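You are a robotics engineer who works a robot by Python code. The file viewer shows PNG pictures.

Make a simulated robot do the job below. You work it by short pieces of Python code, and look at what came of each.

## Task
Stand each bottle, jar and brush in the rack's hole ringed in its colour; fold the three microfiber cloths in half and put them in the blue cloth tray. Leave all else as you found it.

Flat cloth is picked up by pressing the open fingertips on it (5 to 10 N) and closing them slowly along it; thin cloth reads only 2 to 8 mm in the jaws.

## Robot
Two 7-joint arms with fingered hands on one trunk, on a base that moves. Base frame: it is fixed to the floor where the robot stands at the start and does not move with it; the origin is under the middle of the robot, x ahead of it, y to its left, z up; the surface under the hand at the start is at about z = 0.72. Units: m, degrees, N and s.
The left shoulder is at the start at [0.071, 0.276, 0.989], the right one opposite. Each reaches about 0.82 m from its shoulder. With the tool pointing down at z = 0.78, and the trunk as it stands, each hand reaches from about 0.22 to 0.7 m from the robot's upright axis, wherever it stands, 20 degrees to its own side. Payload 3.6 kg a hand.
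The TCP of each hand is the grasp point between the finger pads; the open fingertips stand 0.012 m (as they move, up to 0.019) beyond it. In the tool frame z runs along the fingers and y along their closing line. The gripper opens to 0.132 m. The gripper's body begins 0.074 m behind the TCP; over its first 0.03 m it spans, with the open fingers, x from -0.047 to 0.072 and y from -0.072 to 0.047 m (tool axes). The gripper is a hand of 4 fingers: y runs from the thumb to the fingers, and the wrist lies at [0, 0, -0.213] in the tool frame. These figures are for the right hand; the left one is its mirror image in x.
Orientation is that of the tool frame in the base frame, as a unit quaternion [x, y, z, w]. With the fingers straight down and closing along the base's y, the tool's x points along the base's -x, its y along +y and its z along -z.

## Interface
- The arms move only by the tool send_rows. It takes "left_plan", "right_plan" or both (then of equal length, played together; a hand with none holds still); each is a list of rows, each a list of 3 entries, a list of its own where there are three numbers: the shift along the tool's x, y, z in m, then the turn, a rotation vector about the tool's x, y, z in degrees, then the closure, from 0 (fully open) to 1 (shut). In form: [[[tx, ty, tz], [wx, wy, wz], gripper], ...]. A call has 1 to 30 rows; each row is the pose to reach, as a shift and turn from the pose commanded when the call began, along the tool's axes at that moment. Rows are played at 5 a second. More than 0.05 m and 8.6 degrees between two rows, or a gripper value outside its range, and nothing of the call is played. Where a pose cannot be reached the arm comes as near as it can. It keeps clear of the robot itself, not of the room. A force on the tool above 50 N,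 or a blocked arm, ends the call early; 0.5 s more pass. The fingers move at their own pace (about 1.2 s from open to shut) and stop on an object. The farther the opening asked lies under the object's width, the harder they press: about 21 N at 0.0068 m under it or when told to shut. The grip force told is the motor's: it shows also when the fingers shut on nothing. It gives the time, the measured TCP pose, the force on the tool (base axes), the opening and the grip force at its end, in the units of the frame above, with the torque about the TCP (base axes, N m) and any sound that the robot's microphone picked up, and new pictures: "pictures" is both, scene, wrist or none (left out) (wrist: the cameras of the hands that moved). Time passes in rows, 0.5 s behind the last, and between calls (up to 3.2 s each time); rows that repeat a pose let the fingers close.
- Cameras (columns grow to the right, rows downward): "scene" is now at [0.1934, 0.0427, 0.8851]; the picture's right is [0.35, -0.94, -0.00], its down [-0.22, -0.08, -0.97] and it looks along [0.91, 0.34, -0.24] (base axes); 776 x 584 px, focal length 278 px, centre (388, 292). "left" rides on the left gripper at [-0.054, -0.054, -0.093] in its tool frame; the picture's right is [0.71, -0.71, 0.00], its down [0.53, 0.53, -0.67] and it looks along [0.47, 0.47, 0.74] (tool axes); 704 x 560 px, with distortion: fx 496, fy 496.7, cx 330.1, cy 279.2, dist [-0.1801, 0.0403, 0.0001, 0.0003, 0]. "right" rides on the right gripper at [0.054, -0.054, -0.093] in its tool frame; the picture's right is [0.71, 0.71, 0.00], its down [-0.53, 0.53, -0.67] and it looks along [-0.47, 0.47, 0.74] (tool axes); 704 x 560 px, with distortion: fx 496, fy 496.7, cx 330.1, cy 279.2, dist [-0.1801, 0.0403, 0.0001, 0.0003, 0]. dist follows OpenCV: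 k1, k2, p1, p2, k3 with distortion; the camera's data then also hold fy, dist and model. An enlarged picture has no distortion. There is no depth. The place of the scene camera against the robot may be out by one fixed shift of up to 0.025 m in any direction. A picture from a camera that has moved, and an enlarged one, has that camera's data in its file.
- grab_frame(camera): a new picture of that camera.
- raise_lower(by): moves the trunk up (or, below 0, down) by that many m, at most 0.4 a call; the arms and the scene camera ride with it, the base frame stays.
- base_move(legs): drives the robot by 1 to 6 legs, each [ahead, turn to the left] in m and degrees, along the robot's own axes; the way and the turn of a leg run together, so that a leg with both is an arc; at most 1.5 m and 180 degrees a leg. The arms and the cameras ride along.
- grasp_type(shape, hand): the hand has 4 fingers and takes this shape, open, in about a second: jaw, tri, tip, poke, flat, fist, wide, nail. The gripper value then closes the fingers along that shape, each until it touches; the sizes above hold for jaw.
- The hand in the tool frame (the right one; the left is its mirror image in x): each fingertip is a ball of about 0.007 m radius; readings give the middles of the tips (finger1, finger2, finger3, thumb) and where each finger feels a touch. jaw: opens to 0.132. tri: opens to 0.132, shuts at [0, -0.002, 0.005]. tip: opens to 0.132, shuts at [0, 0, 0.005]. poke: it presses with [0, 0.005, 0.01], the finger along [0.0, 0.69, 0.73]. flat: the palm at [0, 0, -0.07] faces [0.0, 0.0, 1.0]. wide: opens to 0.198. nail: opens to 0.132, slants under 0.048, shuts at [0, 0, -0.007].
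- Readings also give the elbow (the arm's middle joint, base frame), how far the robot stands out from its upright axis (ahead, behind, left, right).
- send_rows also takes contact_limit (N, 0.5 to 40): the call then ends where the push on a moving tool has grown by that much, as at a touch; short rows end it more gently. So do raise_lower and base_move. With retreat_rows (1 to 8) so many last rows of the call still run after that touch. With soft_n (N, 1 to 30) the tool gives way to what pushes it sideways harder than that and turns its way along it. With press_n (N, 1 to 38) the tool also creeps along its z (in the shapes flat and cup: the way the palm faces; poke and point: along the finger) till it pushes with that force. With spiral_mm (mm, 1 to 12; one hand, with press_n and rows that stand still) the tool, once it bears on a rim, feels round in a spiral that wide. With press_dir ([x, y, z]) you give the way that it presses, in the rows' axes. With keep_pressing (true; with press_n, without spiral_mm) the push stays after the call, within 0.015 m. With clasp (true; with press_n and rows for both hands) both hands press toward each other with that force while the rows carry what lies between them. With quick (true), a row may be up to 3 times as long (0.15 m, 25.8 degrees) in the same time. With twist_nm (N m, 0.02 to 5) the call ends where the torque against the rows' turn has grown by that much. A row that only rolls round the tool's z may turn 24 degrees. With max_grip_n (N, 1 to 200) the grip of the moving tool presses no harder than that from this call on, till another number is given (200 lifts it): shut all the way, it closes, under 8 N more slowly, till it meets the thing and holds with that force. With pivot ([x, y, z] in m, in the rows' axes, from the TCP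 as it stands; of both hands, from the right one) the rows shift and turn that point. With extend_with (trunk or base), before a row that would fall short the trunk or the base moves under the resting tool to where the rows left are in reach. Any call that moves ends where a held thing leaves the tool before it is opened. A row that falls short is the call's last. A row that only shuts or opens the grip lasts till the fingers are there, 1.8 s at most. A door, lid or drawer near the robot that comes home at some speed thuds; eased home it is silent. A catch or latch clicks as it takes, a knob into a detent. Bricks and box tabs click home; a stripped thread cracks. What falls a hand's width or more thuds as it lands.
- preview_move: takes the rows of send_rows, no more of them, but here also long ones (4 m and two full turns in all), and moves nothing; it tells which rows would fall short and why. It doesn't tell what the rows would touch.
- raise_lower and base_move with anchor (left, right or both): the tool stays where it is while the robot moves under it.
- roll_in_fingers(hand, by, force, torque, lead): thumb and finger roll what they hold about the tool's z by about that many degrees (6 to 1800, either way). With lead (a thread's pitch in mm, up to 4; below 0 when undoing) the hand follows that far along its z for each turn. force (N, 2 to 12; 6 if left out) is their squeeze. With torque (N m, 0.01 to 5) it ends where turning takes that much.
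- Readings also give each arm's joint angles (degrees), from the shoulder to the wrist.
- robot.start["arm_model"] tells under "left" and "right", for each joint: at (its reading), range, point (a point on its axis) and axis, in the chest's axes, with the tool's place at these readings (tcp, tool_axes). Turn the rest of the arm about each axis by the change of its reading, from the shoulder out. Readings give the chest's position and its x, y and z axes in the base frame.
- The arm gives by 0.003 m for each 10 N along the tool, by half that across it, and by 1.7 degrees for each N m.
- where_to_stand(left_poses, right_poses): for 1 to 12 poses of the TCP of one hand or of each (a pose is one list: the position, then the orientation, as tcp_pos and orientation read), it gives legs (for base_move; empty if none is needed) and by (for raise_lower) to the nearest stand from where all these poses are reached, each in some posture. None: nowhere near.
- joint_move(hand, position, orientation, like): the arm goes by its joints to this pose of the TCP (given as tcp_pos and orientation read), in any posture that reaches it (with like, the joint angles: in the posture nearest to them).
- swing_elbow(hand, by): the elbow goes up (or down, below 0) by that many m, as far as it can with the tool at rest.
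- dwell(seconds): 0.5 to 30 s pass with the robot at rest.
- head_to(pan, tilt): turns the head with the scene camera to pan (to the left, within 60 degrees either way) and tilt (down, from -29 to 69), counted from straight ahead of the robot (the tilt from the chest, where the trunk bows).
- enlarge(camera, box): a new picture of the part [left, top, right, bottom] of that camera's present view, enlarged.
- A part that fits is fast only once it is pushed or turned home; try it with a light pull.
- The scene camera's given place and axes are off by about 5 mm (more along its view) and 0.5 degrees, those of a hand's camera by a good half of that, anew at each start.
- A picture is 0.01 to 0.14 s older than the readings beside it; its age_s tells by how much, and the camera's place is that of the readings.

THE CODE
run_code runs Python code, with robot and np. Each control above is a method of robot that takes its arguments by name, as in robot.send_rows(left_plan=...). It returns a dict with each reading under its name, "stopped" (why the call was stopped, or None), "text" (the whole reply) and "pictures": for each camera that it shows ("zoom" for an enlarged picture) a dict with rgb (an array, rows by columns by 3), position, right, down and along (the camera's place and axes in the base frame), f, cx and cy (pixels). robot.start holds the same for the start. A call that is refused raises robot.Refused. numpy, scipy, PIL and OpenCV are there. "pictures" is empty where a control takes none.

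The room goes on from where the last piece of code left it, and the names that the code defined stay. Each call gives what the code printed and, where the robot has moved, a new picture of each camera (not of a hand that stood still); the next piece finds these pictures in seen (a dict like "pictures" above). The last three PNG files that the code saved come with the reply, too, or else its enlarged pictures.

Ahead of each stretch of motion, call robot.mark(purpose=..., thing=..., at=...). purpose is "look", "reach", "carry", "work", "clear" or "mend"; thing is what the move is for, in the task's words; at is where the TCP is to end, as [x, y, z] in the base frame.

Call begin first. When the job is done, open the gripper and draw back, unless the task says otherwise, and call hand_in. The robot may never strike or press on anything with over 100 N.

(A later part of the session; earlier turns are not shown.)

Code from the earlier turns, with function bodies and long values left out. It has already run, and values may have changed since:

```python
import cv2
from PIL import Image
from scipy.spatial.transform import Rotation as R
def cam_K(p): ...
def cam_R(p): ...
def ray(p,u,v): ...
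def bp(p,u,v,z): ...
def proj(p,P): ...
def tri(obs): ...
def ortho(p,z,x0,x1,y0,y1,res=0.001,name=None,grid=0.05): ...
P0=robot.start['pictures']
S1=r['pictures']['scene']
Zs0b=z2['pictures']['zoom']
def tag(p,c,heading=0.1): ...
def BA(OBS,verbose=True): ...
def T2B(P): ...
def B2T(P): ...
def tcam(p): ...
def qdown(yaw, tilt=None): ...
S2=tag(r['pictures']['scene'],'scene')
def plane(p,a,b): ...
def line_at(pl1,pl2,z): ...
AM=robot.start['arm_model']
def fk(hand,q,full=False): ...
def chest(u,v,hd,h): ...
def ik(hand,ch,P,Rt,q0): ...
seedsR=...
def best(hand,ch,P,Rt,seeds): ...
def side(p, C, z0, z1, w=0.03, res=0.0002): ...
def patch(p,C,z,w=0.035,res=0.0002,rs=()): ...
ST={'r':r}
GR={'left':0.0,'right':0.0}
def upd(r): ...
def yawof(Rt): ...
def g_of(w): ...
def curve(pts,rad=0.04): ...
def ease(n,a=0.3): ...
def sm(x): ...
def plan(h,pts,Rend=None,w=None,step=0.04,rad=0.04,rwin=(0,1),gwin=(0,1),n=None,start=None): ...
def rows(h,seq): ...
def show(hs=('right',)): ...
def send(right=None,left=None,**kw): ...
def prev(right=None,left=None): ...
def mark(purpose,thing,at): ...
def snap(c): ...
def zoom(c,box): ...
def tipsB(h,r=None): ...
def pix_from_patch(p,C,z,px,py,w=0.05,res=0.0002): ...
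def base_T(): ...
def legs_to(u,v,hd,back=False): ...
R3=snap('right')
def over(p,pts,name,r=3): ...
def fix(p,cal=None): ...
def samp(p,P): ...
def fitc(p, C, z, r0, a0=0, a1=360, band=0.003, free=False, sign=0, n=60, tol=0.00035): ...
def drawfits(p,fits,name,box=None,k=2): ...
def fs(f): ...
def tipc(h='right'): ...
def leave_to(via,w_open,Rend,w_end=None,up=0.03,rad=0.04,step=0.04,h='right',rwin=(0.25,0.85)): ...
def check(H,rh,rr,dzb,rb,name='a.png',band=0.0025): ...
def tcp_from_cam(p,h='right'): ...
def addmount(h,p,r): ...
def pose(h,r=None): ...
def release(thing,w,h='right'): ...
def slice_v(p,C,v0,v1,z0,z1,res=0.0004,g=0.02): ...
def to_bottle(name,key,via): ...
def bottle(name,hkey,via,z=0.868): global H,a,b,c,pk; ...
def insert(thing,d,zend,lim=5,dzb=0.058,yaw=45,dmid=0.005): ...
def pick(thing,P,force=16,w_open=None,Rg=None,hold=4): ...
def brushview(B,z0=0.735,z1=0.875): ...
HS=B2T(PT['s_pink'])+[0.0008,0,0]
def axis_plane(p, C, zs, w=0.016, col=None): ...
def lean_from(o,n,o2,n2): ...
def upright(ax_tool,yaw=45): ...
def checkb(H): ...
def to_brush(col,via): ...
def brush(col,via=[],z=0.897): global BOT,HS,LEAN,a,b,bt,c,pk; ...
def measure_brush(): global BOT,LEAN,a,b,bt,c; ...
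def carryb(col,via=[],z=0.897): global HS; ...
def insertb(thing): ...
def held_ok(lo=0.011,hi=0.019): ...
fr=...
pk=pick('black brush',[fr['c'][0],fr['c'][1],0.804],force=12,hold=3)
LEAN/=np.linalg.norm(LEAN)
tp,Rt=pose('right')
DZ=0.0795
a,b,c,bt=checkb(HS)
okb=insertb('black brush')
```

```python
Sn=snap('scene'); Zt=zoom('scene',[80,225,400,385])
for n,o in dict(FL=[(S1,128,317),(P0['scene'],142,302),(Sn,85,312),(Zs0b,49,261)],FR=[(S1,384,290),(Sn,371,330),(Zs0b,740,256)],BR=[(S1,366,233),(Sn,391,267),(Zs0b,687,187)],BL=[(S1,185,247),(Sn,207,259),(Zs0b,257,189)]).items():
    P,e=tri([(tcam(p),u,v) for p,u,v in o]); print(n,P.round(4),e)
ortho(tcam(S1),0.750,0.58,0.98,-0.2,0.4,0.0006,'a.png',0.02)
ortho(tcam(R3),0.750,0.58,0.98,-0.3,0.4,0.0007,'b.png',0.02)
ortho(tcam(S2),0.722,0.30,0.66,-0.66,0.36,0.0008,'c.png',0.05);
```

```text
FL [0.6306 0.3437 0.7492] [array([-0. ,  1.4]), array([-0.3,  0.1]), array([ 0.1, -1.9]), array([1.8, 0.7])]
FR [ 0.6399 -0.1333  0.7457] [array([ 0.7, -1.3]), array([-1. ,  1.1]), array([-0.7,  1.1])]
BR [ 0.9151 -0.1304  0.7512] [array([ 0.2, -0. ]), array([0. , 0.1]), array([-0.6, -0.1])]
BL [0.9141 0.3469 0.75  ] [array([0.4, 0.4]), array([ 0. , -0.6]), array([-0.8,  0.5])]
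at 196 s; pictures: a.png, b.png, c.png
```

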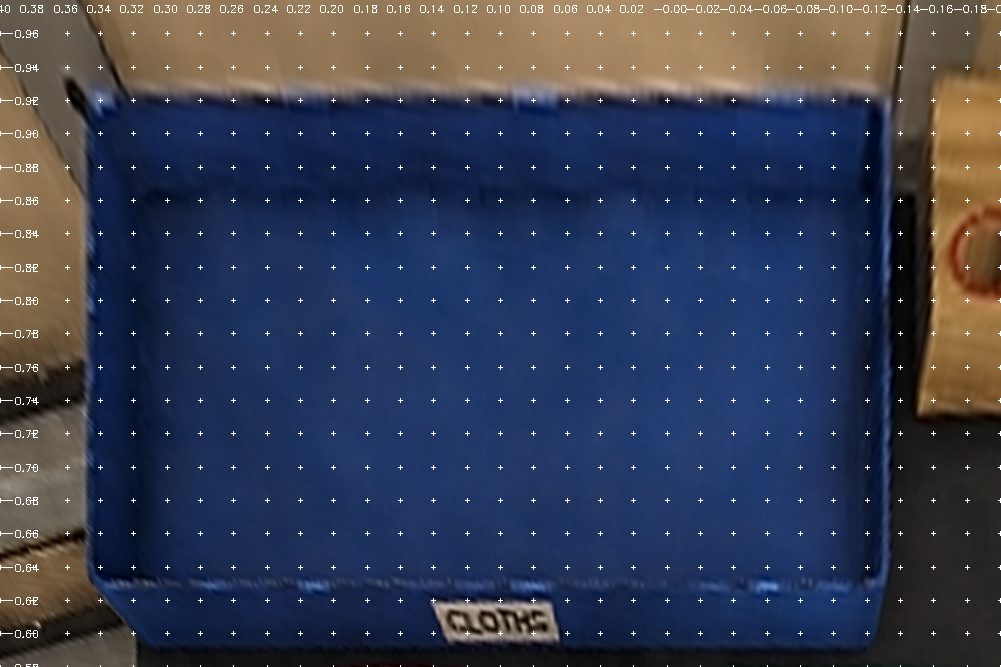

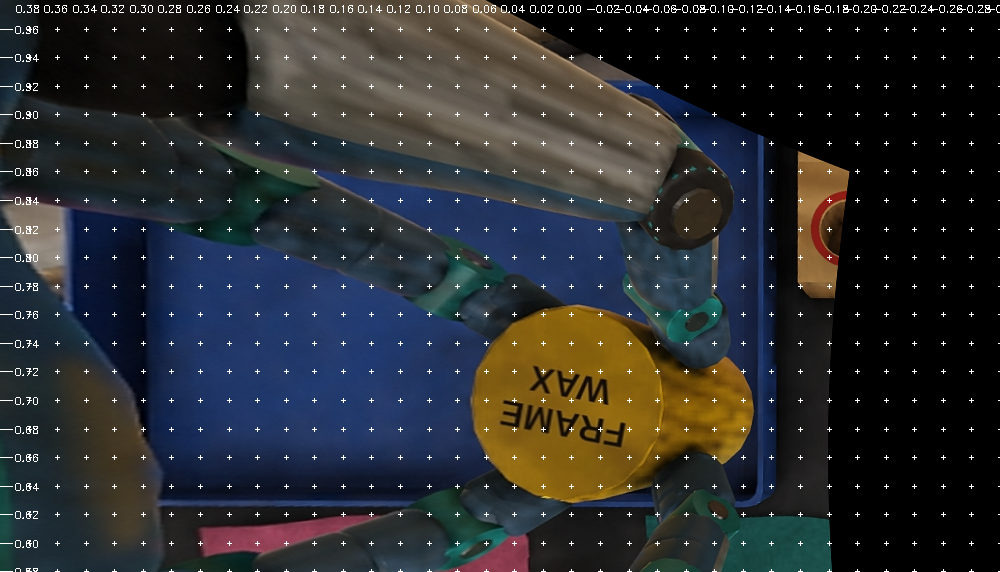

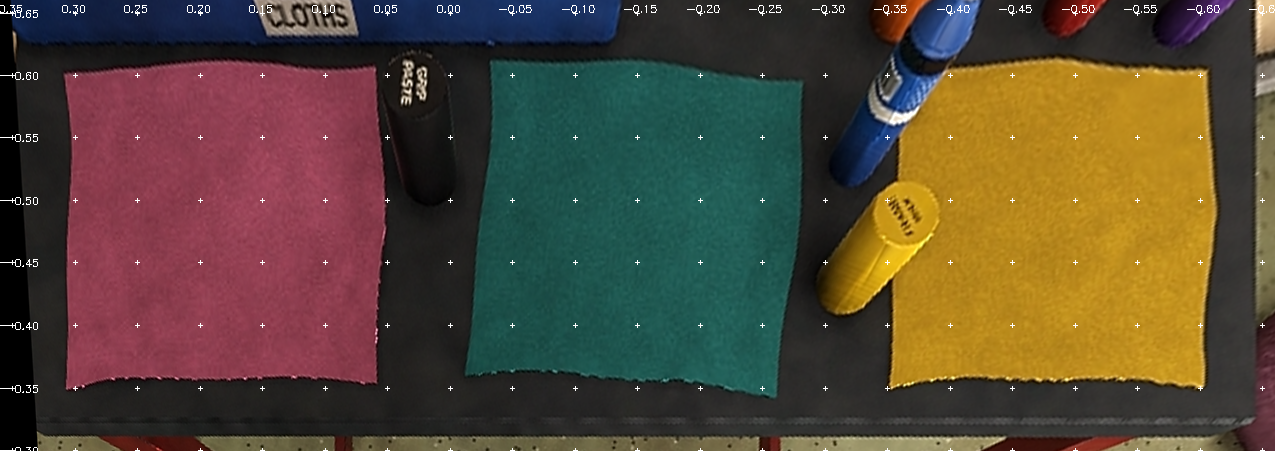

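```python
def tilted(yaw,tilt,tdir):
    # fingers lean by tilt towards the horizontal direction tdir (deg, table axes)
    ax=np.array([np.sin(np.radians(tdir)),-np.cos(np.radians(tdir)),0])
    return R.from_rotvec(ax*np.radians(tilt))*qdown(yaw)
print(tilted(45,30,0).apply([0,0,1]))
seedsL=[[90,41,-55,102,-79,107,-8],[70,60,-60,70,-85,85,0],[60,40,-70,60,-85,70,40],[80,30,-70,50,-85,70,-40]]
def sol(h,ch,P,Rr):
    m,q=best(h,ch,P,Rr.as_matrix(),seedsR[:3] if h=='right' else seedsL[:3]); return round(m),q.round(0).astype(int).tolist()
print('yellow pick')
for hd in(-10,-20):
    ch=chest(0.10,-0.22,hd,0.11)
    print(hd,sol('right',ch,[0.478,-0.567,0.735],qdown(-45)),sol('left',ch,[0.478,-0.39,0.735],qdown(45)))
def need(h,ch,P,yaw):
    sh=ch[0]+ch[1]@np.array(AM[h]['point'][1]); td=np.degrees(np.arctan2(P[1]-sh[1],P[0]-sh[0]))
    for t in range(0,70,5):
        w=np.array(P)-0.213*tilted(yaw,t,td).apply([0,0,1])
        if np.linalg.norm(w-sh)<0.585: break
    return t,round(td),sol(h,ch,P,tilted(yaw,t,td))
for st,vs in(((0.125,-0.2,30,0.11),(-0.12,0.02)),((0.125,-0.2,35,0.05),(-0.12,0.02)),((0.125,-0.14,28,0.11),(-0.12,0.02)),((0.125,0.06,32,0.11),(0.03,0.17,0.34,0.205))):
    ch=chest(*st); print(st)
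    for v,z in zip(vs,(0.865,0.765,0.865,0.765)):
        print('  ',v,need('right',ch,[0.865,v,z],45),need('left',ch,[0.686,v,z],135))
```

```text
[ 5.00000000e-01 -2.77555756e-17 -8.66025404e-01]
yellow pick
-10 (35, [55, 60, -65, 107, 72, -80, 3]) (23, [83, 0, -82, 67, -103, 79, 48])
-20 (32, [63, 45, -68, 95, 71, -83, -4]) (36, [80, 14, -82, 81, -104, 79, 59])
(0.125, -0.2, 30, 0.11)
   -0.12 (15, 28, (38, [80, 41, -62, 50, 75, -77, -81])) (30, -16, (18, [94, -5, -71, 48, -112, 61, 90]))
   0.02 (45, 38, (42, [71, 25, -66, 44, 47, -38, -58])) (25, -4, (25, [83, 2, -76, 44, -112, 56, 77]))
(0.125, -0.2, 35, 0.05)
   -0.12 (5, 27, (22, [87, 47, -60, 46, 81, -93, -84])) (30, -15, (12, [105, -11, -66, 40, -106, 65, 84]))
   0.02 (25, 38, (38, [81, 31, -62, 40, 68, -63, -74])) (25, -4, (21, [92, -2, -73, 41, -108, 61, 73]))
(0.125, -0.14, 28, 0.11)
   -0.12 (10, 23, (33, [80, 44, -63, 49, 78, -82, -86])) (30, -21, (11, [96, -12, -69, 41, -111, 60, 91]))
   0.02 (35, 34, (44, [72, 29, -66, 46, 57, -48, -68])) (25, -10, (22, [84, -1, -76, 45, -113, 57, 83]))
(0.125, 0.06, 32, 0.11)
   0.03 (0, 18, (25, [78, 52, -62, 48, 85, -90, -92])) (45, -24, (5, [91, -18, -68, 45, -128, 47, 101]))
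   0.17 (20, 30, (46, [71, 37, -64, 48, 68, -63, -77])) (35, -13, (15, [82, -8, -76, 45, -124, 48, 90]))
   0.34 (45, 42, (38, [81, 24, -63, 40, 56, -45, -64])) (25, 1, (33, [92, 10, -72, 49, -106, 65, 72]))
   0.205 (25, 33, (45, [72, 34, -66, 47, 66, -58, -73])) (30, -10, (16, [84, -7, -75, 41, -117, 52, 83]))
at 196 s; pictures: none, as the robot has not moved
```

```python
def R2T(x,y,z,st=None):
    u,v,hd=st or base_T(); c_,s_=np.cos(np.radians(hd)),np.sin(np.radians(hd)); return [u+x*c_-y*s_,v+x*s_+y*c_,z]
def T2R(P,st=None):
    u,v,hd=st or base_T(); c_,s_=np.cos(np.radians(hd)),np.sin(np.radians(hd)); du,dv=P[0]-u,P[1]-v; return [du*c_+dv*s_,-du*s_+dv*c_,P[2]]
def both(fr_,fl_):
    n=max(len(fr_(None)),len(fl_(None))); return fr_(n),fl_(n)
STY=(0.10,-0.235,-15)
pr=R2T(*T2R([0.478,-0.57,0.87],STY)); pl=R2T(*T2R([0.478,-0.385,0.87],STY)); dh=base_T()[2]-STY[2]
print(np.round(pr,3),np.round(pl,3),dh)
p0=release('black brush',0.046)
mark('clear','black brush',pr)
sr,sl=both(lambda n:plan('right',[[p0[0],p0[1],0.915],[0.76,-0.28,0.915],pr],qdown(-45+dh),w=0.055,rad=[0.025,0.06],rwin=(0.3,1),gwin=(0.3,0.9),n=n),
           lambda n:plan('left',[pl],qdown(45+dh),w=0.055,n=n))
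t=prev(sr,sl); print(len(sr))
if t.startswith('every'): send(sr,sl); show(('right','left'))
```

```text
[ 0.618 -0.137  0.87 ] [ 0.462 -0.038  0.87 ] 57.699999999999996
every row is in reach
left fingertips at the last pose, as now bent (base frame): [[0.397, 0.208, 0.863], [0.381, 0.106, 0.863], [0.483, 0.089, 0.863], [0.499, 0.191, 0.863]]
right fingertips at the last pose, as now bent (base frame): [[0.599, 0.098, 0.866], [0.605, 0.14, 0.866], [0.647, 0.133, 0.864], [0.641, 0.091, 0.866]]
15
t 201.0 stopped: None | base [0.2309, -0.2029, 65.8] trunk [-0.359, 0.317]
right [ 0.6188 -0.1375  0.8715] yaw 13.0 z [-0.001  0.005 -1.   ] w 0.0542 gf 0.0 F [0.7 0.4 0.6] T [-0.01 -0.03  0.02] q [65.1, 53.4, -50.6, 107.1, 81.7, -100.9, 2.8]
   tips [[0.0339, -0.0004, 0.0049], [-0.0003, 0.0343, 0.0052], [-0.034, 0.0001, 0.0054], [-0.0006, -0.0342, 0.0047]]
left [ 0.4614 -0.0369  0.8671] yaw -257.5 z [ 0.001  0.003 -1.   ] w 0.0535 gf 0.1 F [-1.   0.2  0.3] T [-0.02  0.02 -0.03] q [93.2, 16.6, -75.7, 86.1, -90.5, 87.3, 57.2]
   tips [[-0.0333, -0.0001, 0.0053], [0.0013, 0.0327, 0.0052], [0.0334, 0.0005, 0.0049], [0.0008, -0.0327, 0.0051]]
    left joints allow a turn about the tool's z of : [220.0, -110.0]
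    right joints allow a turn about the tool's z of : [170.0, -170.0]
at 201 s; pictures: scene, right, left
```

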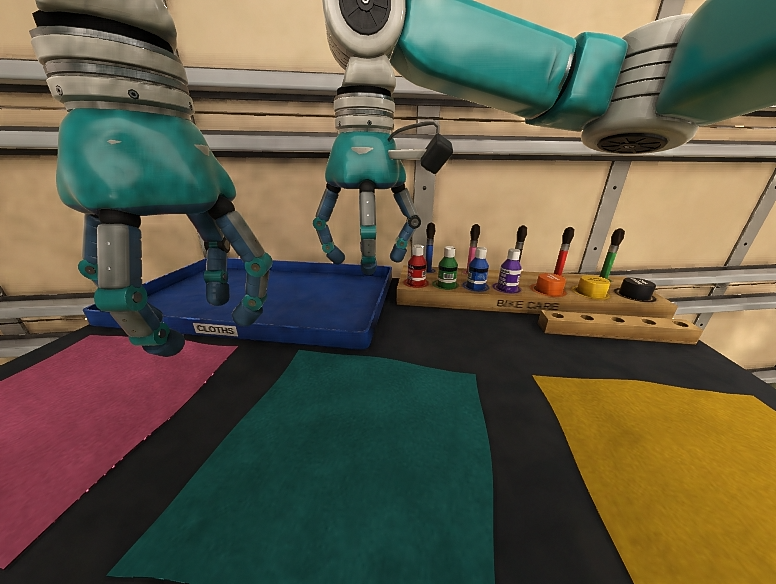

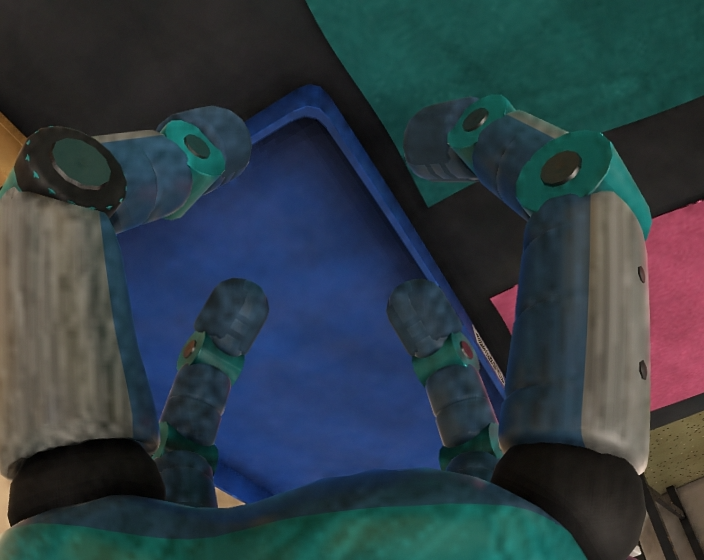

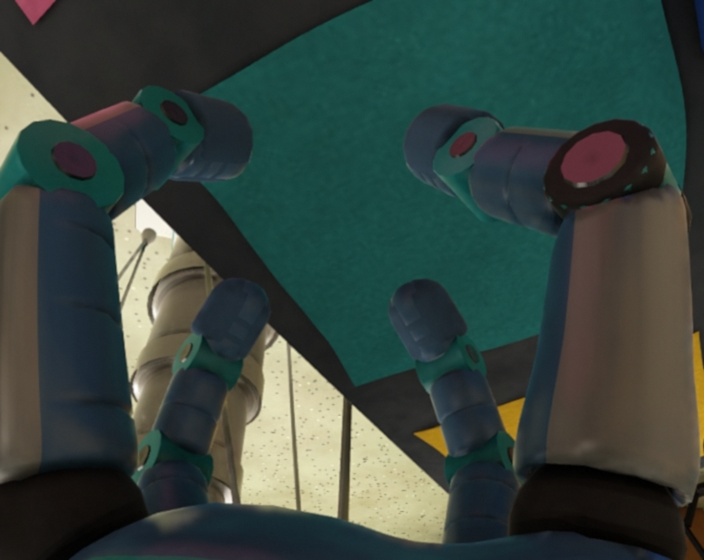

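```python
mark('reach','yellow cloth',[0.478,-0.57,0.735])
upd(robot.base_move(legs=[[-0.035,-58]])); print(base_T())
upd(robot.head_to(pan=-15,tilt=35)); show(('right','left'))
```

```text
(np.float64(0.10930729767875423), np.float64(-0.24100905517048155), -15.3)
t 205.8 stopped: None | base [0.1951, -0.1788, 7.9] trunk [-0.358, 0.318]
right [ 0.4864 -0.5784  0.8707] yaw -45.0 z [ 0.001  0.005 -1.   ] w 0.0542 gf 0.2 F [-0.4  0.1  0.2] T [ 0.01  0.04 -0.05] q [64.9, 53.6, -50.5, 107.1, 81.8, -100.8, 2.5]
   tips [[0.0339, -0.0004, 0.0049], [-0.0003, 0.0343, 0.0052], [-0.034, 0.0001, 0.0054], [-0.0006, -0.0342, 0.0047]]
left [ 0.4905 -0.3935  0.8681] yaw 44.3 z [ 0.003  0.002 -1.   ] w 0.0541 gf 0.1 F [ 0.5 -0.6  0.3] T [-0.01 -0.03  0.02] q [93.3, 16.4, -75.7, 85.7, -90.4, 87.3, 57.0]
   tips [[-0.0344, 0.0004, 0.0043], [0.0001, 0.0342, 0.0052], [0.034, 0.0001, 0.0056], [0.0001, -0.0331, 0.0054]]
at 206 s; pictures: scene, right, left
```

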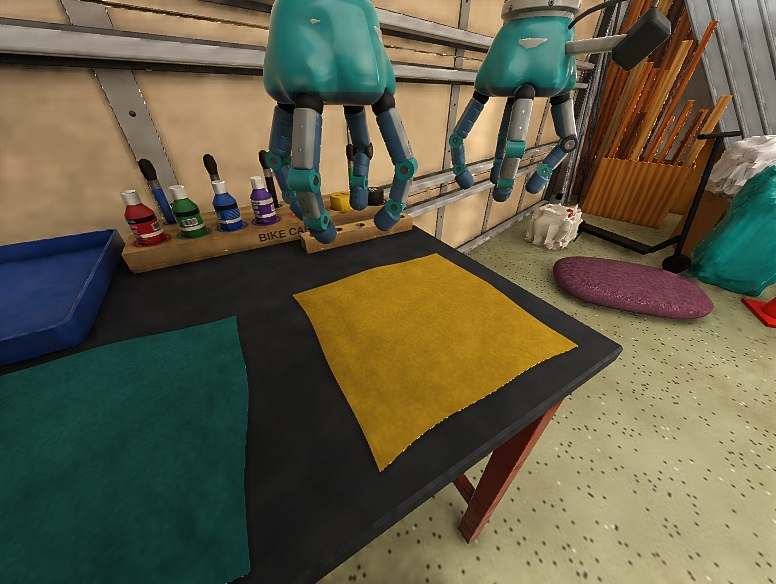

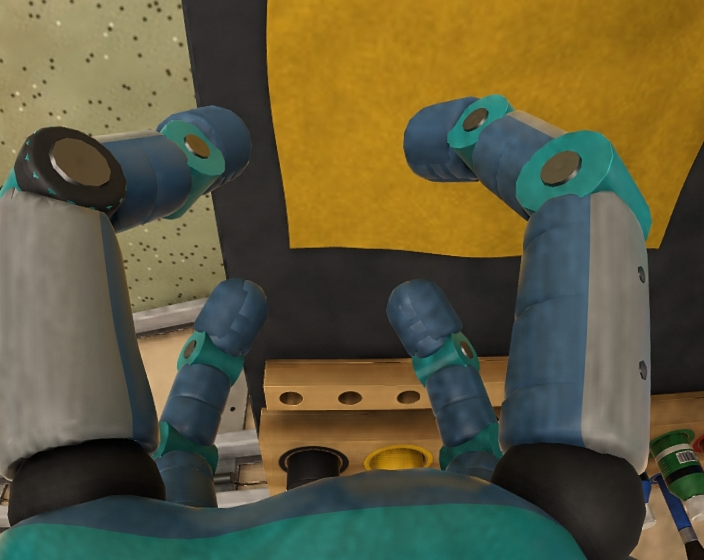

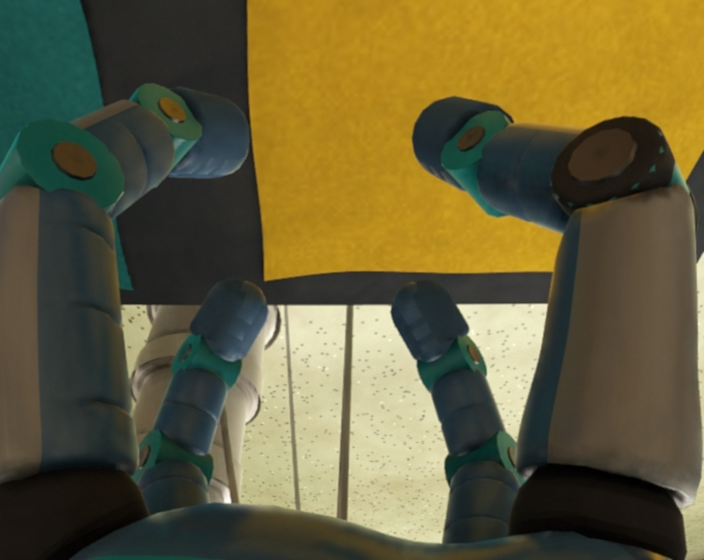

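```python
Ys=snap('scene'); Yr=snap('right'); Yl=snap('left')
ZC=0.7222
print('scene',[bp(tcam(Ys),*uv,ZC).round(4) for uv in((293,296),(438,253),(578,346),(382,471))])
print('right',[bp(tcam(Yr),*uv,ZC).round(4) for uv in((659,248),(290,247))])
print('left',[bp(tcam(Yl),*uv,ZC).round(4) for uv in((264,280),)])
ims=[]
for p in(Ys,Yr,Yl):
    ortho(tcam(p),ZC,0.32,0.64,-0.64,-0.32,0.0008,'t.png',0.04); ims.append(np.array(Image.open('t.png')))
Image.fromarray(np.hstack(ims)).save('a.png')
import os; os.remove('t.png')
```

```text
scene [array([ 0.5998, -0.3534,  0.7222]), array([ 0.6013, -0.6059,  0.7222]), array([ 0.3499, -0.5996,  0.7222]), array([ 0.3501, -0.3517,  0.7222])]
right [array([ 0.6002, -0.3513,  0.7222]), array([ 0.6001, -0.6017,  0.7222])]
left [array([ 0.3531, -0.3511,  0.7222])]
at 206 s; pictures: a.png
```

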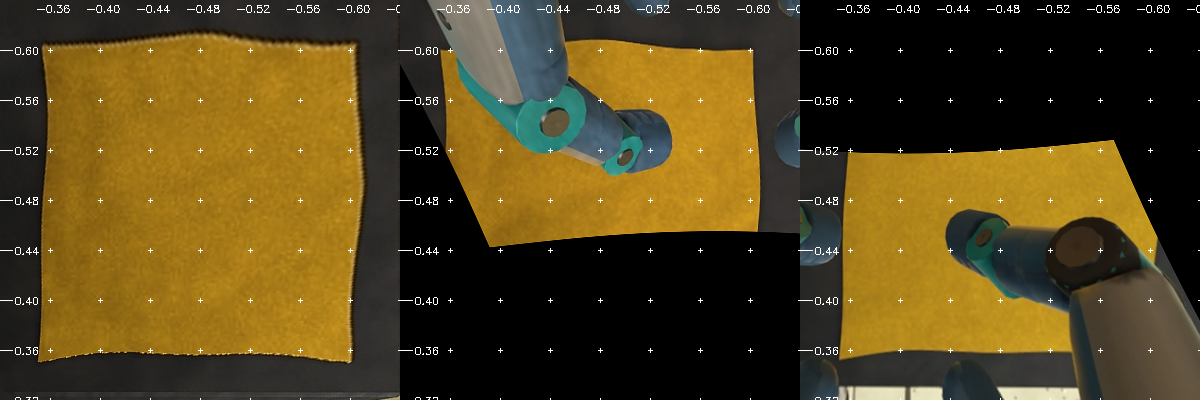

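```python
def pinch(thing,PR,PL,yr,yl,w=0.055,N=7,nclose=10,down=True):
    if down:
        mark('reach',thing,[PR[0],PR[1],0.738])
        sr,sl=both(lambda n:plan('right',[[PR[0],PR[1],0.775],[PR[0],PR[1],0.739]],qdown(yr),w=w,rad=0.03,step=0.03,rwin=(0,0.7),n=n),
                   lambda n:plan('left',[[PL[0],PL[1],0.775],[PL[0],PL[1],0.739]],qdown(yl),w=w,rad=0.03,step=0.03,rwin=(0,0.7),n=n))
        t=robot.preview_move(right_plan=rows('right',sr),left_plan=rows('left',sl))['text']
        if not t.startswith('every'): print(t); return
        send(sr,sl); show(('right','left'))
    mark('work',thing,[PR[0],PR[1],0.733])
    g0=g_of(w); gs=[g0]*6+list(np.linspace(g0,1,nclose+1)[1:])+[1.0]
    pl_=[[[0,0,0],[0,0,0],float(g)] for g in gs]
    r=upd(robot.send_rows(right_plan=pl_,left_plan=pl_,press_n=N,max_grip_n=25)); GR['right']=GR['left']=1.0
    show(('right','left'))
pinch('yellow cloth',[0.478,-0.571],[0.478,-0.391],-45,45)
```

```text
t 207.5 stopped: None | base [0.1951, -0.1788, 7.9] trunk [-0.358, 0.318]
right [ 0.4796 -0.5711  0.739 ] yaw -45.1 z [-0.     0.005 -1.   ] w 0.0542 gf 0.0 F [-0.2 -0.2 -0.5] T [-0.02 -0.    0.  ] q [53.7, 48.5, -58.3, 103.0, 67.7, -89.0, 0.1]
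   tips [[0.0339, -0.0004, 0.0049], [-0.0003, 0.0343, 0.0052], [-0.034, 0.0001, 0.0054], [-0.0006, -0.0342, 0.0047]]
left [ 0.4774 -0.3912  0.7362] yaw 44.8 z [ 0.001  0.005 -1.   ] w 0.0541 gf 0.1 F [ 1.   1.  -0.6] T [-0.03 -0.01 -0.02] q [82.3, 10.7, -85.8, 81.1, -101.1, 76.7, 57.8]
   tips [[-0.0344, 0.0004, 0.0043], [0.0001, 0.0342, 0.0052], [0.034, 0.0001, 0.0056], [0.0001, -0.0331, 0.0054]]
    left joints allow a turn about the tool's z of : [230.0, -140.0]
    right joints allow a turn about the tool's z of : [190.0, -170.0]
t 209.8 stopped: stopped in row 7 (right hand): the held thing left the tool; the commanded pose is now the measured one | base [0.1951, -0.1788, 7.9] trunk [-0.358, 0.318]
right [ 0.4796 -0.5686  0.7332] yaw -45.0 z [ 0.006  0.003 -1.   ] w 0.046 gf 0.1 F [1.2 1.8 7.4] T [-0.05  0.03 -0.01] q [53.2, 47.9, -58.8, 102.4, 66.7, -88.3, 0.1]
   tips [[0.028, 0.0001, 0.0044], [-0.0004, 0.0294, 0.0053], [-0.0295, -0.0003, 0.004], [-0.0002, -0.027, 0.0041]]
left [ 0.4775 -0.3904  0.735 ] yaw 44.8 z [ 0.005  0.    -1.   ] w 0.0483 gf 0.0 F [ 0.7 -0.7  3.8] T [ 0.02  0.04 -0.01] q [82.1, 10.6, -85.9, 81.0, -101.3, 76.5, 57.8]
   tips [[-0.0309, -0.0006, 0.0046], [-0.0003, 0.0295, 0.005], [0.031, 0.0, 0.0052], [0.0001, -0.031, 0.0056]]
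    left_mean force : [0.35, 0.45, 5.8]
    right_mean force : [-0.37, -1.03, 3.92]
    left joints allow a turn about the tool's z of : [230.0, -140.0]
    right joints allow a turn about the tool's z of : [190.0, -170.0]
    stopped in row 7 (right hand) : the held thing left the tool; the commanded pose is now the measured one
at 210 s; pictures: scene, right, left
```

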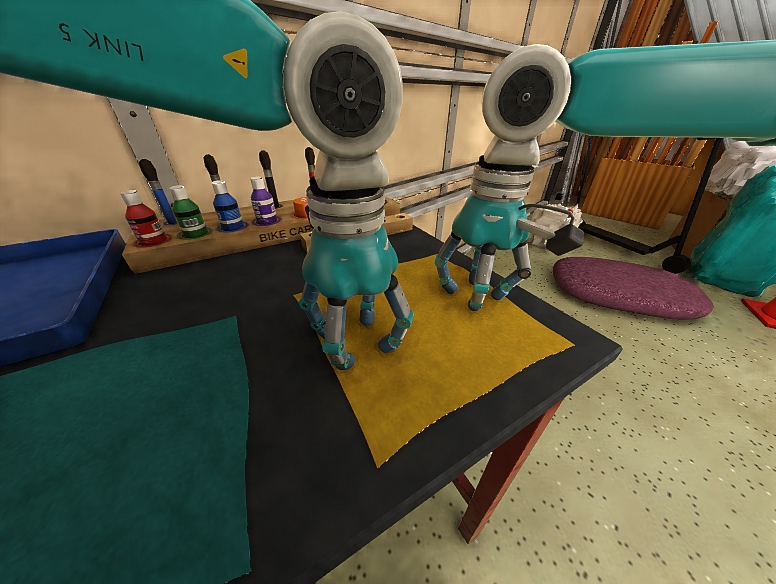

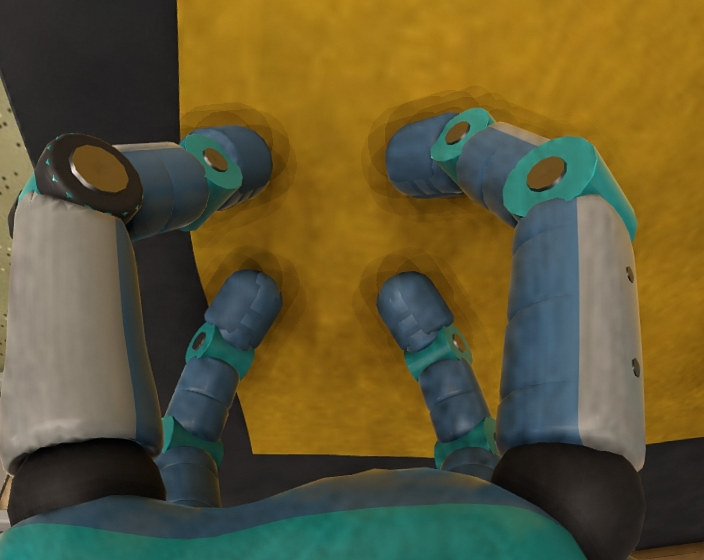

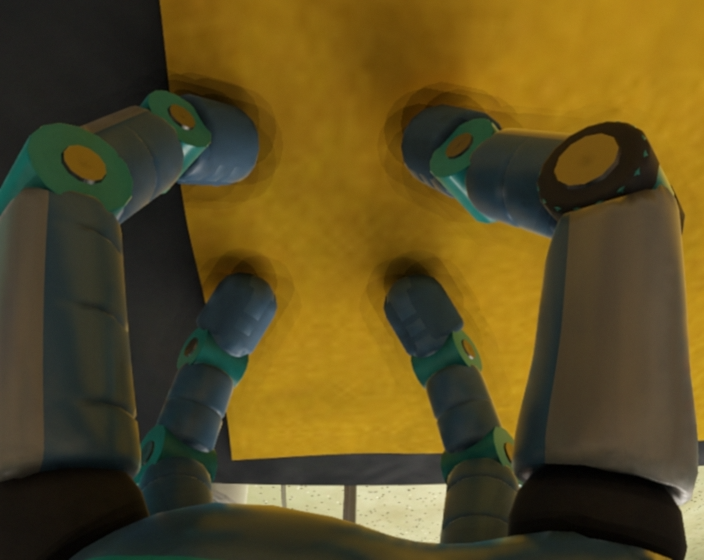

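```python
def close_on(N=7,n=9,pre=1):
    r=ST['r']; pls={}
    for h in('right','left'):
        g0=g_of(r[h+'_grip_width']); gs=[g0]*pre+list(np.linspace(g0,1,n+1)[1:])+[1.0]
        pls[h+'_plan']=[[[0,0,0],[0,0,0],float(g)] for g in gs]
    upd(robot.send_rows(**pls,press_n=N,max_grip_n=25)); GR['right']=GR['left']=1.0
    show(('right','left'))
close_on(pre=0)
```

```text
t 211.0 stopped: stopped in row 2 (right hand): the held thing left the tool; the commanded pose is now the measured one | base [0.1951, -0.1788, 7.8] trunk [-0.358, 0.318]
right [ 0.4786 -0.5709  0.7323] yaw -45.2 z [ 0.002  0.003 -1.   ] w 0.0338 gf 0.1 F [0.8 0.3 4.6] T [-0.01  0.   -0.01] q [53.1, 48.0, -58.8, 102.4, 66.7, -88.3, 0.1]
   tips [[0.0214, 0.0002, 0.0041], [-0.0003, 0.0213, 0.0037], [-0.0213, 0.0, 0.0033], [-0.0002, -0.0212, 0.0033]]
left [ 0.4782 -0.3896  0.7332] yaw 44.7 z [ 0.002  0.003 -1.   ] w 0.0308 gf 21.0 F [ 0.3 -0.3 -0.5] T [-0.   -0.01  0.03] q [82.0, 10.7, -86.0, 80.9, -101.3, 76.5, 57.6]
   tips [[-0.0049, 0.0005, -0.0043], [0.0001, 0.0077, -0.0045], [0.0055, 0.0001, -0.0044], [0.0008, -0.0077, -0.0028]]
    left_mean force : [-1.11, 1.44, 7.02]
    right_mean force : [0.24, -0.39, -0.27]
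    left joints allow a turn about the tool's z of : [230.0, -140.0]
    right joints allow a turn about the tool's z of : [190.0, -170.0]
    stopped in row 2 (right hand) : the held thing left the tool; the commanded pose is now the measured one
at 211 s; pictures: scene, right, left
```

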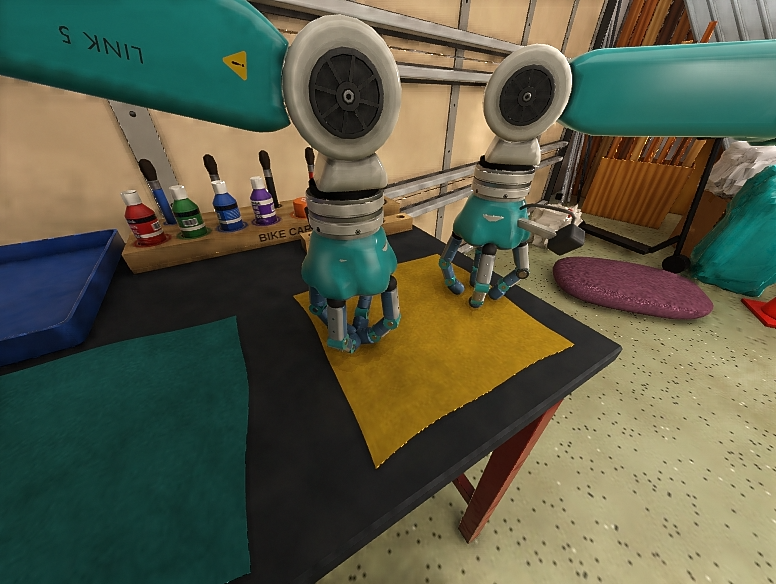

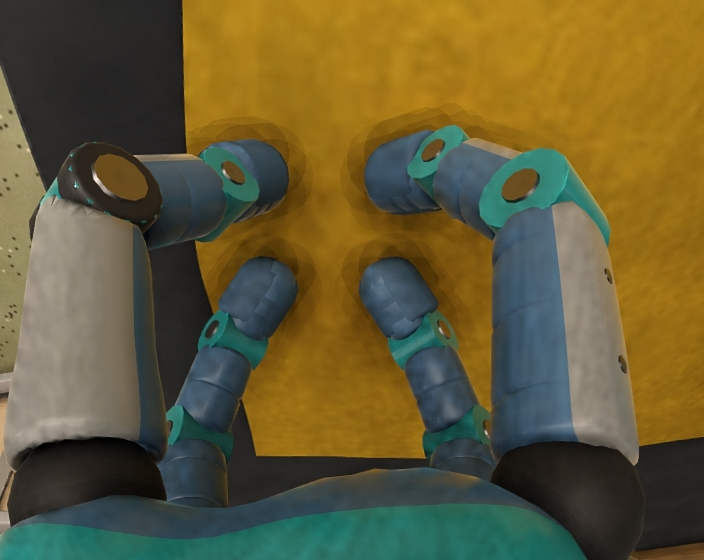

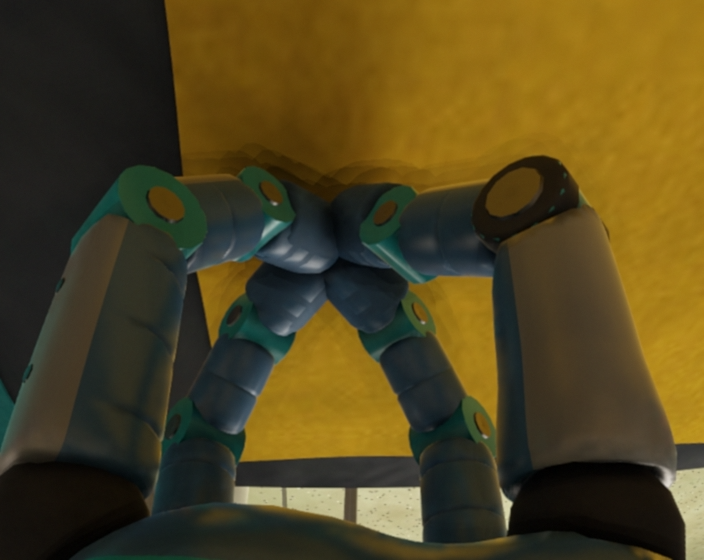

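```python
print(ST['r']['text'])
Ys2=snap('scene')
print('scene',[bp(tcam(Ys2),*uv,ZC).round(4) for uv in((293,296),(438,255),(574,345),(377,467))])
Za=zoom('scene',[280,270,440,390]); Zb=zoom('scene',[420,230,580,350]); Zc=zoom('right',[170,90,490,350])
```

```text
time: 211.0
left_tcp_pos: [0.5939, -0.1707, 0.7333]
left_orientation: [-0.558, 0.83, 0.001, 0.003]
left_ft_force: [0.4, -0.2, -0.5]
left_mean force: [-1.11, 1.44, 7.02]
left_ft_torque: [0.0, -0.01, 0.03]
left_grip_width: 0.0308
left_gripper_force: 21.0
left_shape: jaw
left_fingertips: [[-0.0049, 0.0005, -0.0043], [0.0001, 0.0077, -0.0045], [0.0055, 0.0001, -0.0044], [0.0008, -0.0077, -0.0028]]
left_joint angles: [82.0, 10.7, -86.0, 80.9, -101.3, 76.5, 57.6]
left_elbow: [0.5124, 0.0975, 1.0229]
right_tcp_pos: [0.6646, -0.336, 0.732]
right_orientation: [0.191, 0.981, 0.002, 0.001]
right_ft_force: [0.6, 0.6, 4.6]
right_mean force: [0.24, -0.39, -0.27]
right_ft_torque: [-0.01, 0.0, -0.01]
right_grip_width: 0.0338
right_gripper_force: 0.1
right_shape: jaw
right_fingertips: [[0.0214, 0.0002, 0.0041], [-0.0003, 0.0213, 0.0037], [-0.0213, 0.0, 0.0033], [-0.0002, -0.0212, 0.0033]]
right_joint angles: [53.1, 48.0, -58.8, 102.4, 66.7, -88.3, 0.1]
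right_elbow: [0.5315, -0.5944, 0.967]
left joints allow a turn about the tool's z of: [230.0, -140.0]
right joints allow a turn about the tool's z of: [190.0, -170.0]
trunk travel left (down, up): [-0.358, 0.318]
robot x, y, heading: [0.1951, -0.1788, 7.8]
stands out: [0.497, 0.257, 0.348, 0.528]
chest position: [0.2083, -0.1743, 1.0795]
chest axes: [[0.989, 0.1358, -0.0587], [-0.136, 0.9907, -0.0002], [0.0581, 0.0082, 0.9983]]
head pan, tilt: [-15.1, 34.9]
stopped in row 2 (right hand): the held thing left the tool; the commanded pose is now the measured one
scene [array([ 0.5998, -0.3534,  0.7222]), array([ 0.5955, -0.6016,  0.7222]), array([ 0.3526, -0.5974,  0.7222]), array([ 0.3541, -0.3498,  0.7222])]
at 211 s; pictures: 309_zoom.png, 310_zoom.png, 311_zoom.png
```

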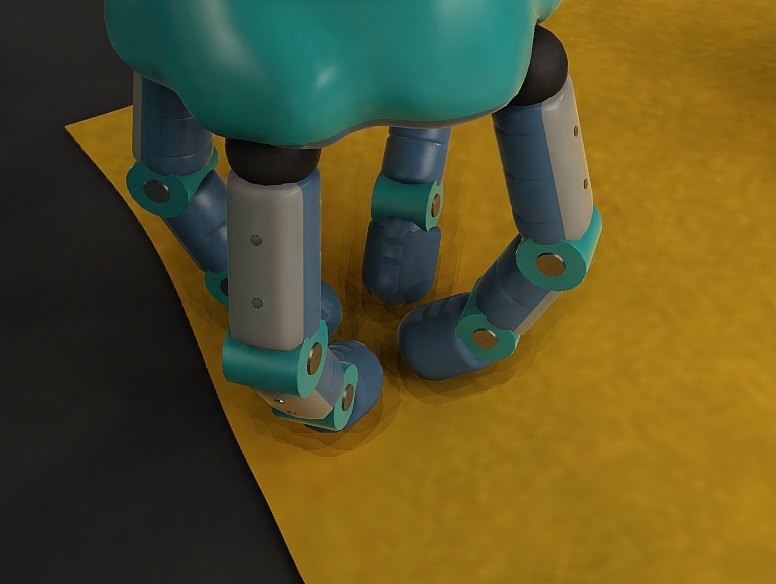

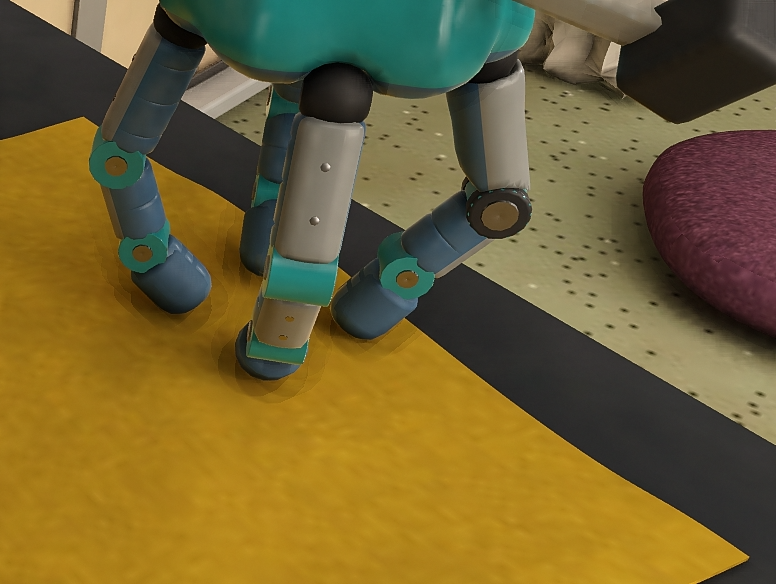

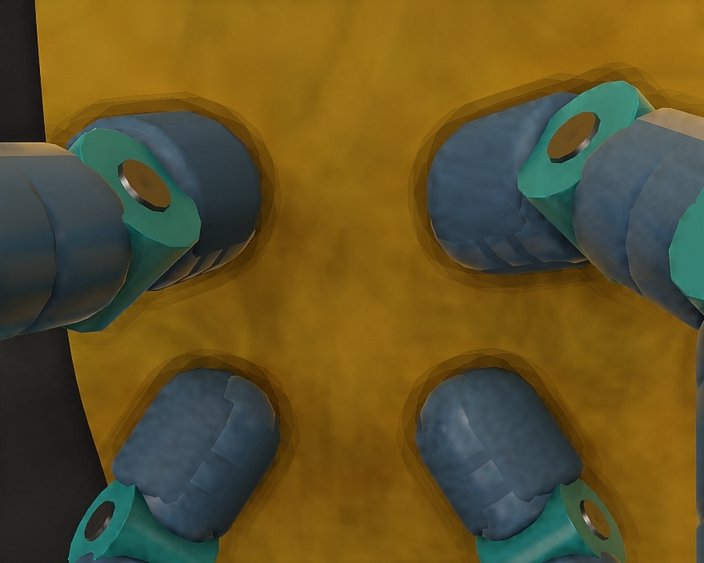

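```python
Yl2=snap('left'); Yr2=snap('right')
def ymask(im):
    f=im.astype(float); return ((f[...,0]>70)&(f[...,2]<0.42*f[...,0])&(f[...,1]>0.5*f[...,0]))
def outline_cmp(pa,pb,box,res=0.0005):
    A=ortho(tcam(pa),ZC,*box,res); B=ortho(tcam(pb),ZC,*box,res).copy()
    m=cv2.morphologyEx(ymask(A).astype('uint8'),cv2.MORPH_OPEN,np.ones((3,3),'uint8'))
    cs,_=cv2.findContours(m,cv2.RETR_EXTERNAL,cv2.CHAIN_APPROX_NONE); cv2.drawContours(B,[max(cs,key=len)],-1,(0,255,255),1); return B
box=(0.33,0.63,-0.63,-0.33)
Image.fromarray(np.hstack([outline_cmp(Ys,Ys2,box),outline_cmp(Ys,Yl2,box),outline_cmp(Ys,Yr2,box)])).save('a.png')
```

```text
at 211 s; pictures: a.png
```

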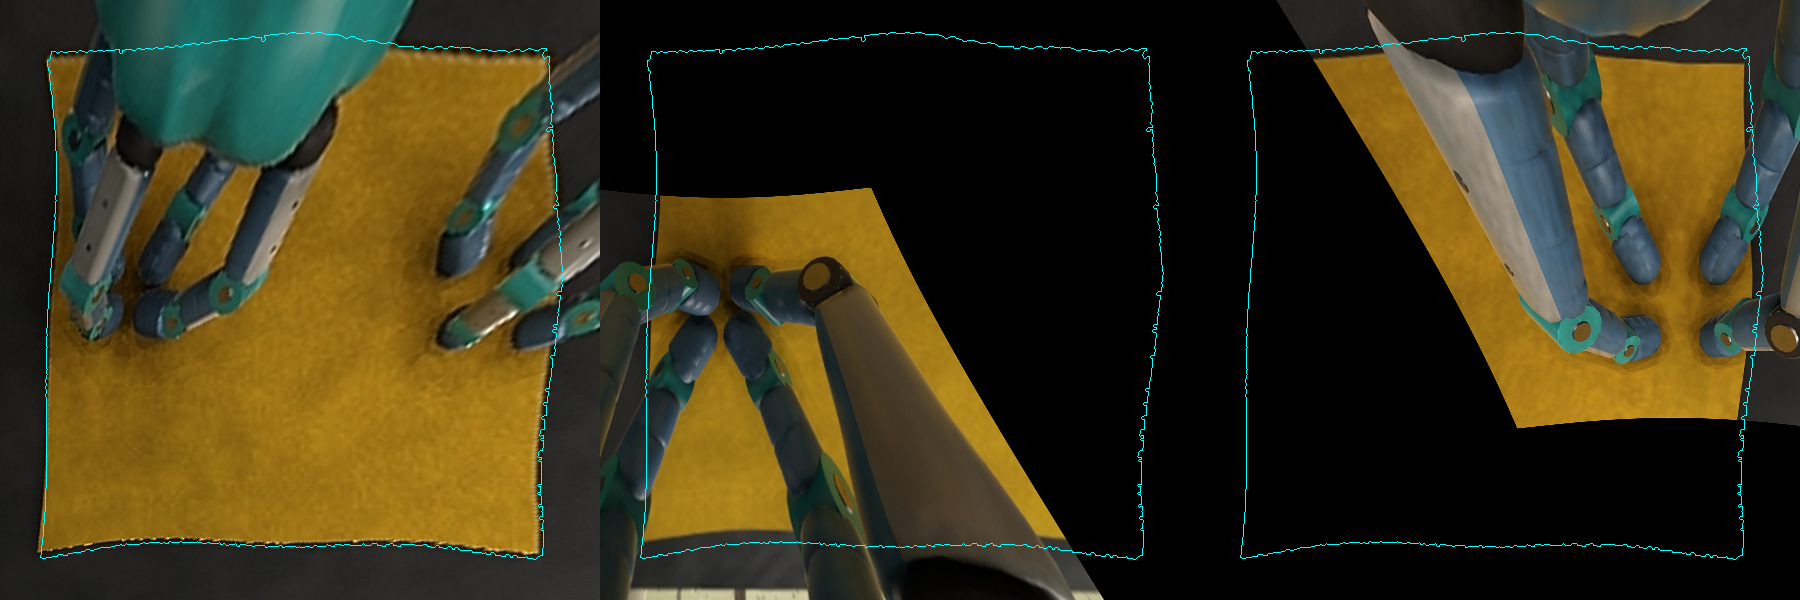

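```python
u0,v0,h0=base_T(); ch=chest(u0,v0,h0,0.11)
for yr in(90,-90): print('pick',yr,sol('right',ch,[0.478,-0.589,0.735],qdown(yr)))
print('pick left',sol('left',ch,[0.478,-0.373,0.735],qdown(90)))
for nm,st,vc,ps_ in(('yellow',(0.115,-0.12,5,0.11),0.0,((0.77,0.83,45),(0.68,0.77,50))),('teal',(0.115,-0.12,10,0.11),0.06,((0.88,0.83,60),(0.80,0.77,55))),('teal low',(0.115,-0.12,10,0.03),0.06,((0.88,0.83,60),(0.80,0.77,55))),('pink',(0.115,-0.12,25,0.11),0.215,((0.77,0.83,50),(0.68,0.77,50))),('pink',(0.115,-0.06,20,0.11),0.215,((0.77,0.83,50),(0.68,0.77,50)))):
    ch=chest(*st); print(nm,st)
    for u,z,t in ps_:
        print('  ',u,[sol('right',ch,[u,vc-0.108,z],tilted(y,t,0)) for y in(90,-90)],sol('left',ch,[u,vc+0.108,z],tilted(90,t,0)))
```

```text
pick 90 (37, [63, 54, -72, 103, 74, -78, -134])
pick -90 (33, [59, 53, -66, 103, 71, -82, 45])
pick left (34, [78, 14, -81, 87, -107, 81, 104])
yellow (0.115, -0.12, 5, 0.11)
   0.77 [(44, [86, 21, -85, 71, 41, -67, -92]), (40, [74, 18, -65, 71, 26, -75, 75])] (24, [76, 43, -78, 83, -140, 54, 69])
   0.68 [(38, [82, 21, -95, 89, 27, -77, -70]), (30, [60, 18, -68, 89, 7, -85, 85])] (0, [63, 48, -79, 103, -164, 62, 87])
teal (0.115, -0.12, 10, 0.11)
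   0.88 [(9, [85, -4, -89, 11, 36, -40, -100]), (9, [83, -5, -59, 11, 8, -41, 75])] (27, [78, 19, -76, 31, -137, 21, 49])
   0.8 [(33, [82, 10, -94, 52, 28, -60, -80]), (30, [67, 7, -62, 52, 4, -64, 81])] (7, [68, 33, -75, 63, -157, 35, 69])
teal low (0.115, -0.12, 10, 0.03)
   0.88 [(37, [95, 14, -88, 44, 36, -57, -95]), (34, [85, 11, -60, 44, 15, -62, 73])] (26, [85, 31, -73, 50, -138, 34, 52])
   0.8 [(42, [91, 19, -90, 67, 33, -69, -83]), (38, [75, 15, -63, 67, 13, -76, 80])] (15, [76, 41, -74, 76, -149, 44, 66])
pink (0.115, -0.12, 25, 0.11)
   0.77 [(33, [88, 10, -88, 48, 41, -72, -83]), (30, [79, 7, -66, 48, 20, -78, 87])] (27, [77, 19, -58, 29, -106, 32, -4])
   0.68 [(30, [84, 7, -94, 62, 37, -81, -68]), (27, [69, 5, -69, 62, 12, -88, 97])] (32, [67, 39, -73, 68, -132, 28, 37])
pink (0.115, -0.06, 20, 0.11)
   0.77 [(38, [88, 15, -89, 60, 39, -73, -81]), (35, [76, 12, -66, 60, 19, -80, 86])] (40, [77, 32, -73, 56, -124, 33, 35])
   0.68 [(33, [84, 12, -95, 73, 35, -82, -66]), (25, [66, 10, -69, 73, 10, -90, 95])] (16, [58, 41, -62, 81, -148, 41, 47])
at 211 s; pictures: none, as the robot has not moved
```

```python
PR=[0.478,-0.589]; PL=[0.478,-0.372]
mark('mend','yellow cloth',PR+[0.78])
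GR['right']=g_of(0.036); GR['left']=g_of(0.036)
def lift_path(h,P,yaw,n):
    p0,_=pose(h); return plan(h,[[p0[0],p0[1],0.77],P+[0.785]],qdown(yaw),w=0.08,rad=0.02,rwin=(0.25,1),gwin=(0.3,1),n=n)
def spin_path(h,P,yaw,n):
    p0,R0=pose(h); y0=yawof(R0); dy=(yaw-y0+180)%360-180; out=[]
    e=np.r_[0,ease(n-1,0.15)]
    for i in range(n):
        f_=(i+1)/n; z=p0[2]+(0.785-p0[2])*(1-(1-f_)**3)
        out.append((np.array([p0[0]+(P[0]-p0[0])*sm(f_),p0[1]+(P[1]-p0[1])*sm(f_),z]),qdown(y0+dy*e[i]),g_of(0.036+0.07*sm((f_-0.15)/0.85))))
    return out
sr=spin_path('right',PR,90,21); sl=spin_path('left',PL,90,21)
t=prev(sr,sl)
if t.startswith('every'):
    send(sr,sl); show(('right','left'))
```

```text
every row is in reach
left fingertips at the last pose, as now bent (base frame): [[0.579, -0.137, 0.78], [0.567, -0.163, 0.78], [0.594, -0.174, 0.78], [0.608, -0.146, 0.78]]
right fingertips at the last pose, as now bent (base frame): [[0.68, -0.375, 0.778], [0.65, -0.363, 0.778], [0.662, -0.332, 0.778], [0.693, -0.344, 0.778]]
t 215.9 stopped: None | base [0.1951, -0.1788, 7.8] trunk [-0.358, 0.318]
right [ 0.4776 -0.5894  0.7822] yaw 90.0 z [-0.008 -0.001 -1.   ] w 0.1054 gf 0.1 F [-0.8 -1.1 -0.2] T [0.   0.01 0.  ] q [63.9, 56.2, -66.1, 105.9, 77.8, -85.1, -133.6]
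   tips [[0.0603, -0.0001, 0.0057], [0.0001, 0.0592, 0.0062], [-0.0599, 0.0004, 0.0064], [0.0002, -0.0598, 0.0059]]
left [ 0.4788 -0.3729  0.7867] yaw 89.9 z [-0.003  0.006 -1.   ] w 0.1049 gf 0.1 F [-0.5  1.2  0.7] T [ 0.01 -0.   -0.03] q [84.0, 16.0, -80.3, 89.3, -99.3, 82.8, 105.0]
   tips [[-0.0595, -0.0003, 0.0057], [0.0007, 0.0587, 0.0061], [0.059, -0.0006, 0.0065], [-0.001, -0.0593, 0.0061]]
    left joints allow a turn about the tool's z of : [270.0, -70.0]
    right joints allow a turn about the tool's z of : [320.0, -40.0]
at 216 s; pictures: scene, right, left
```

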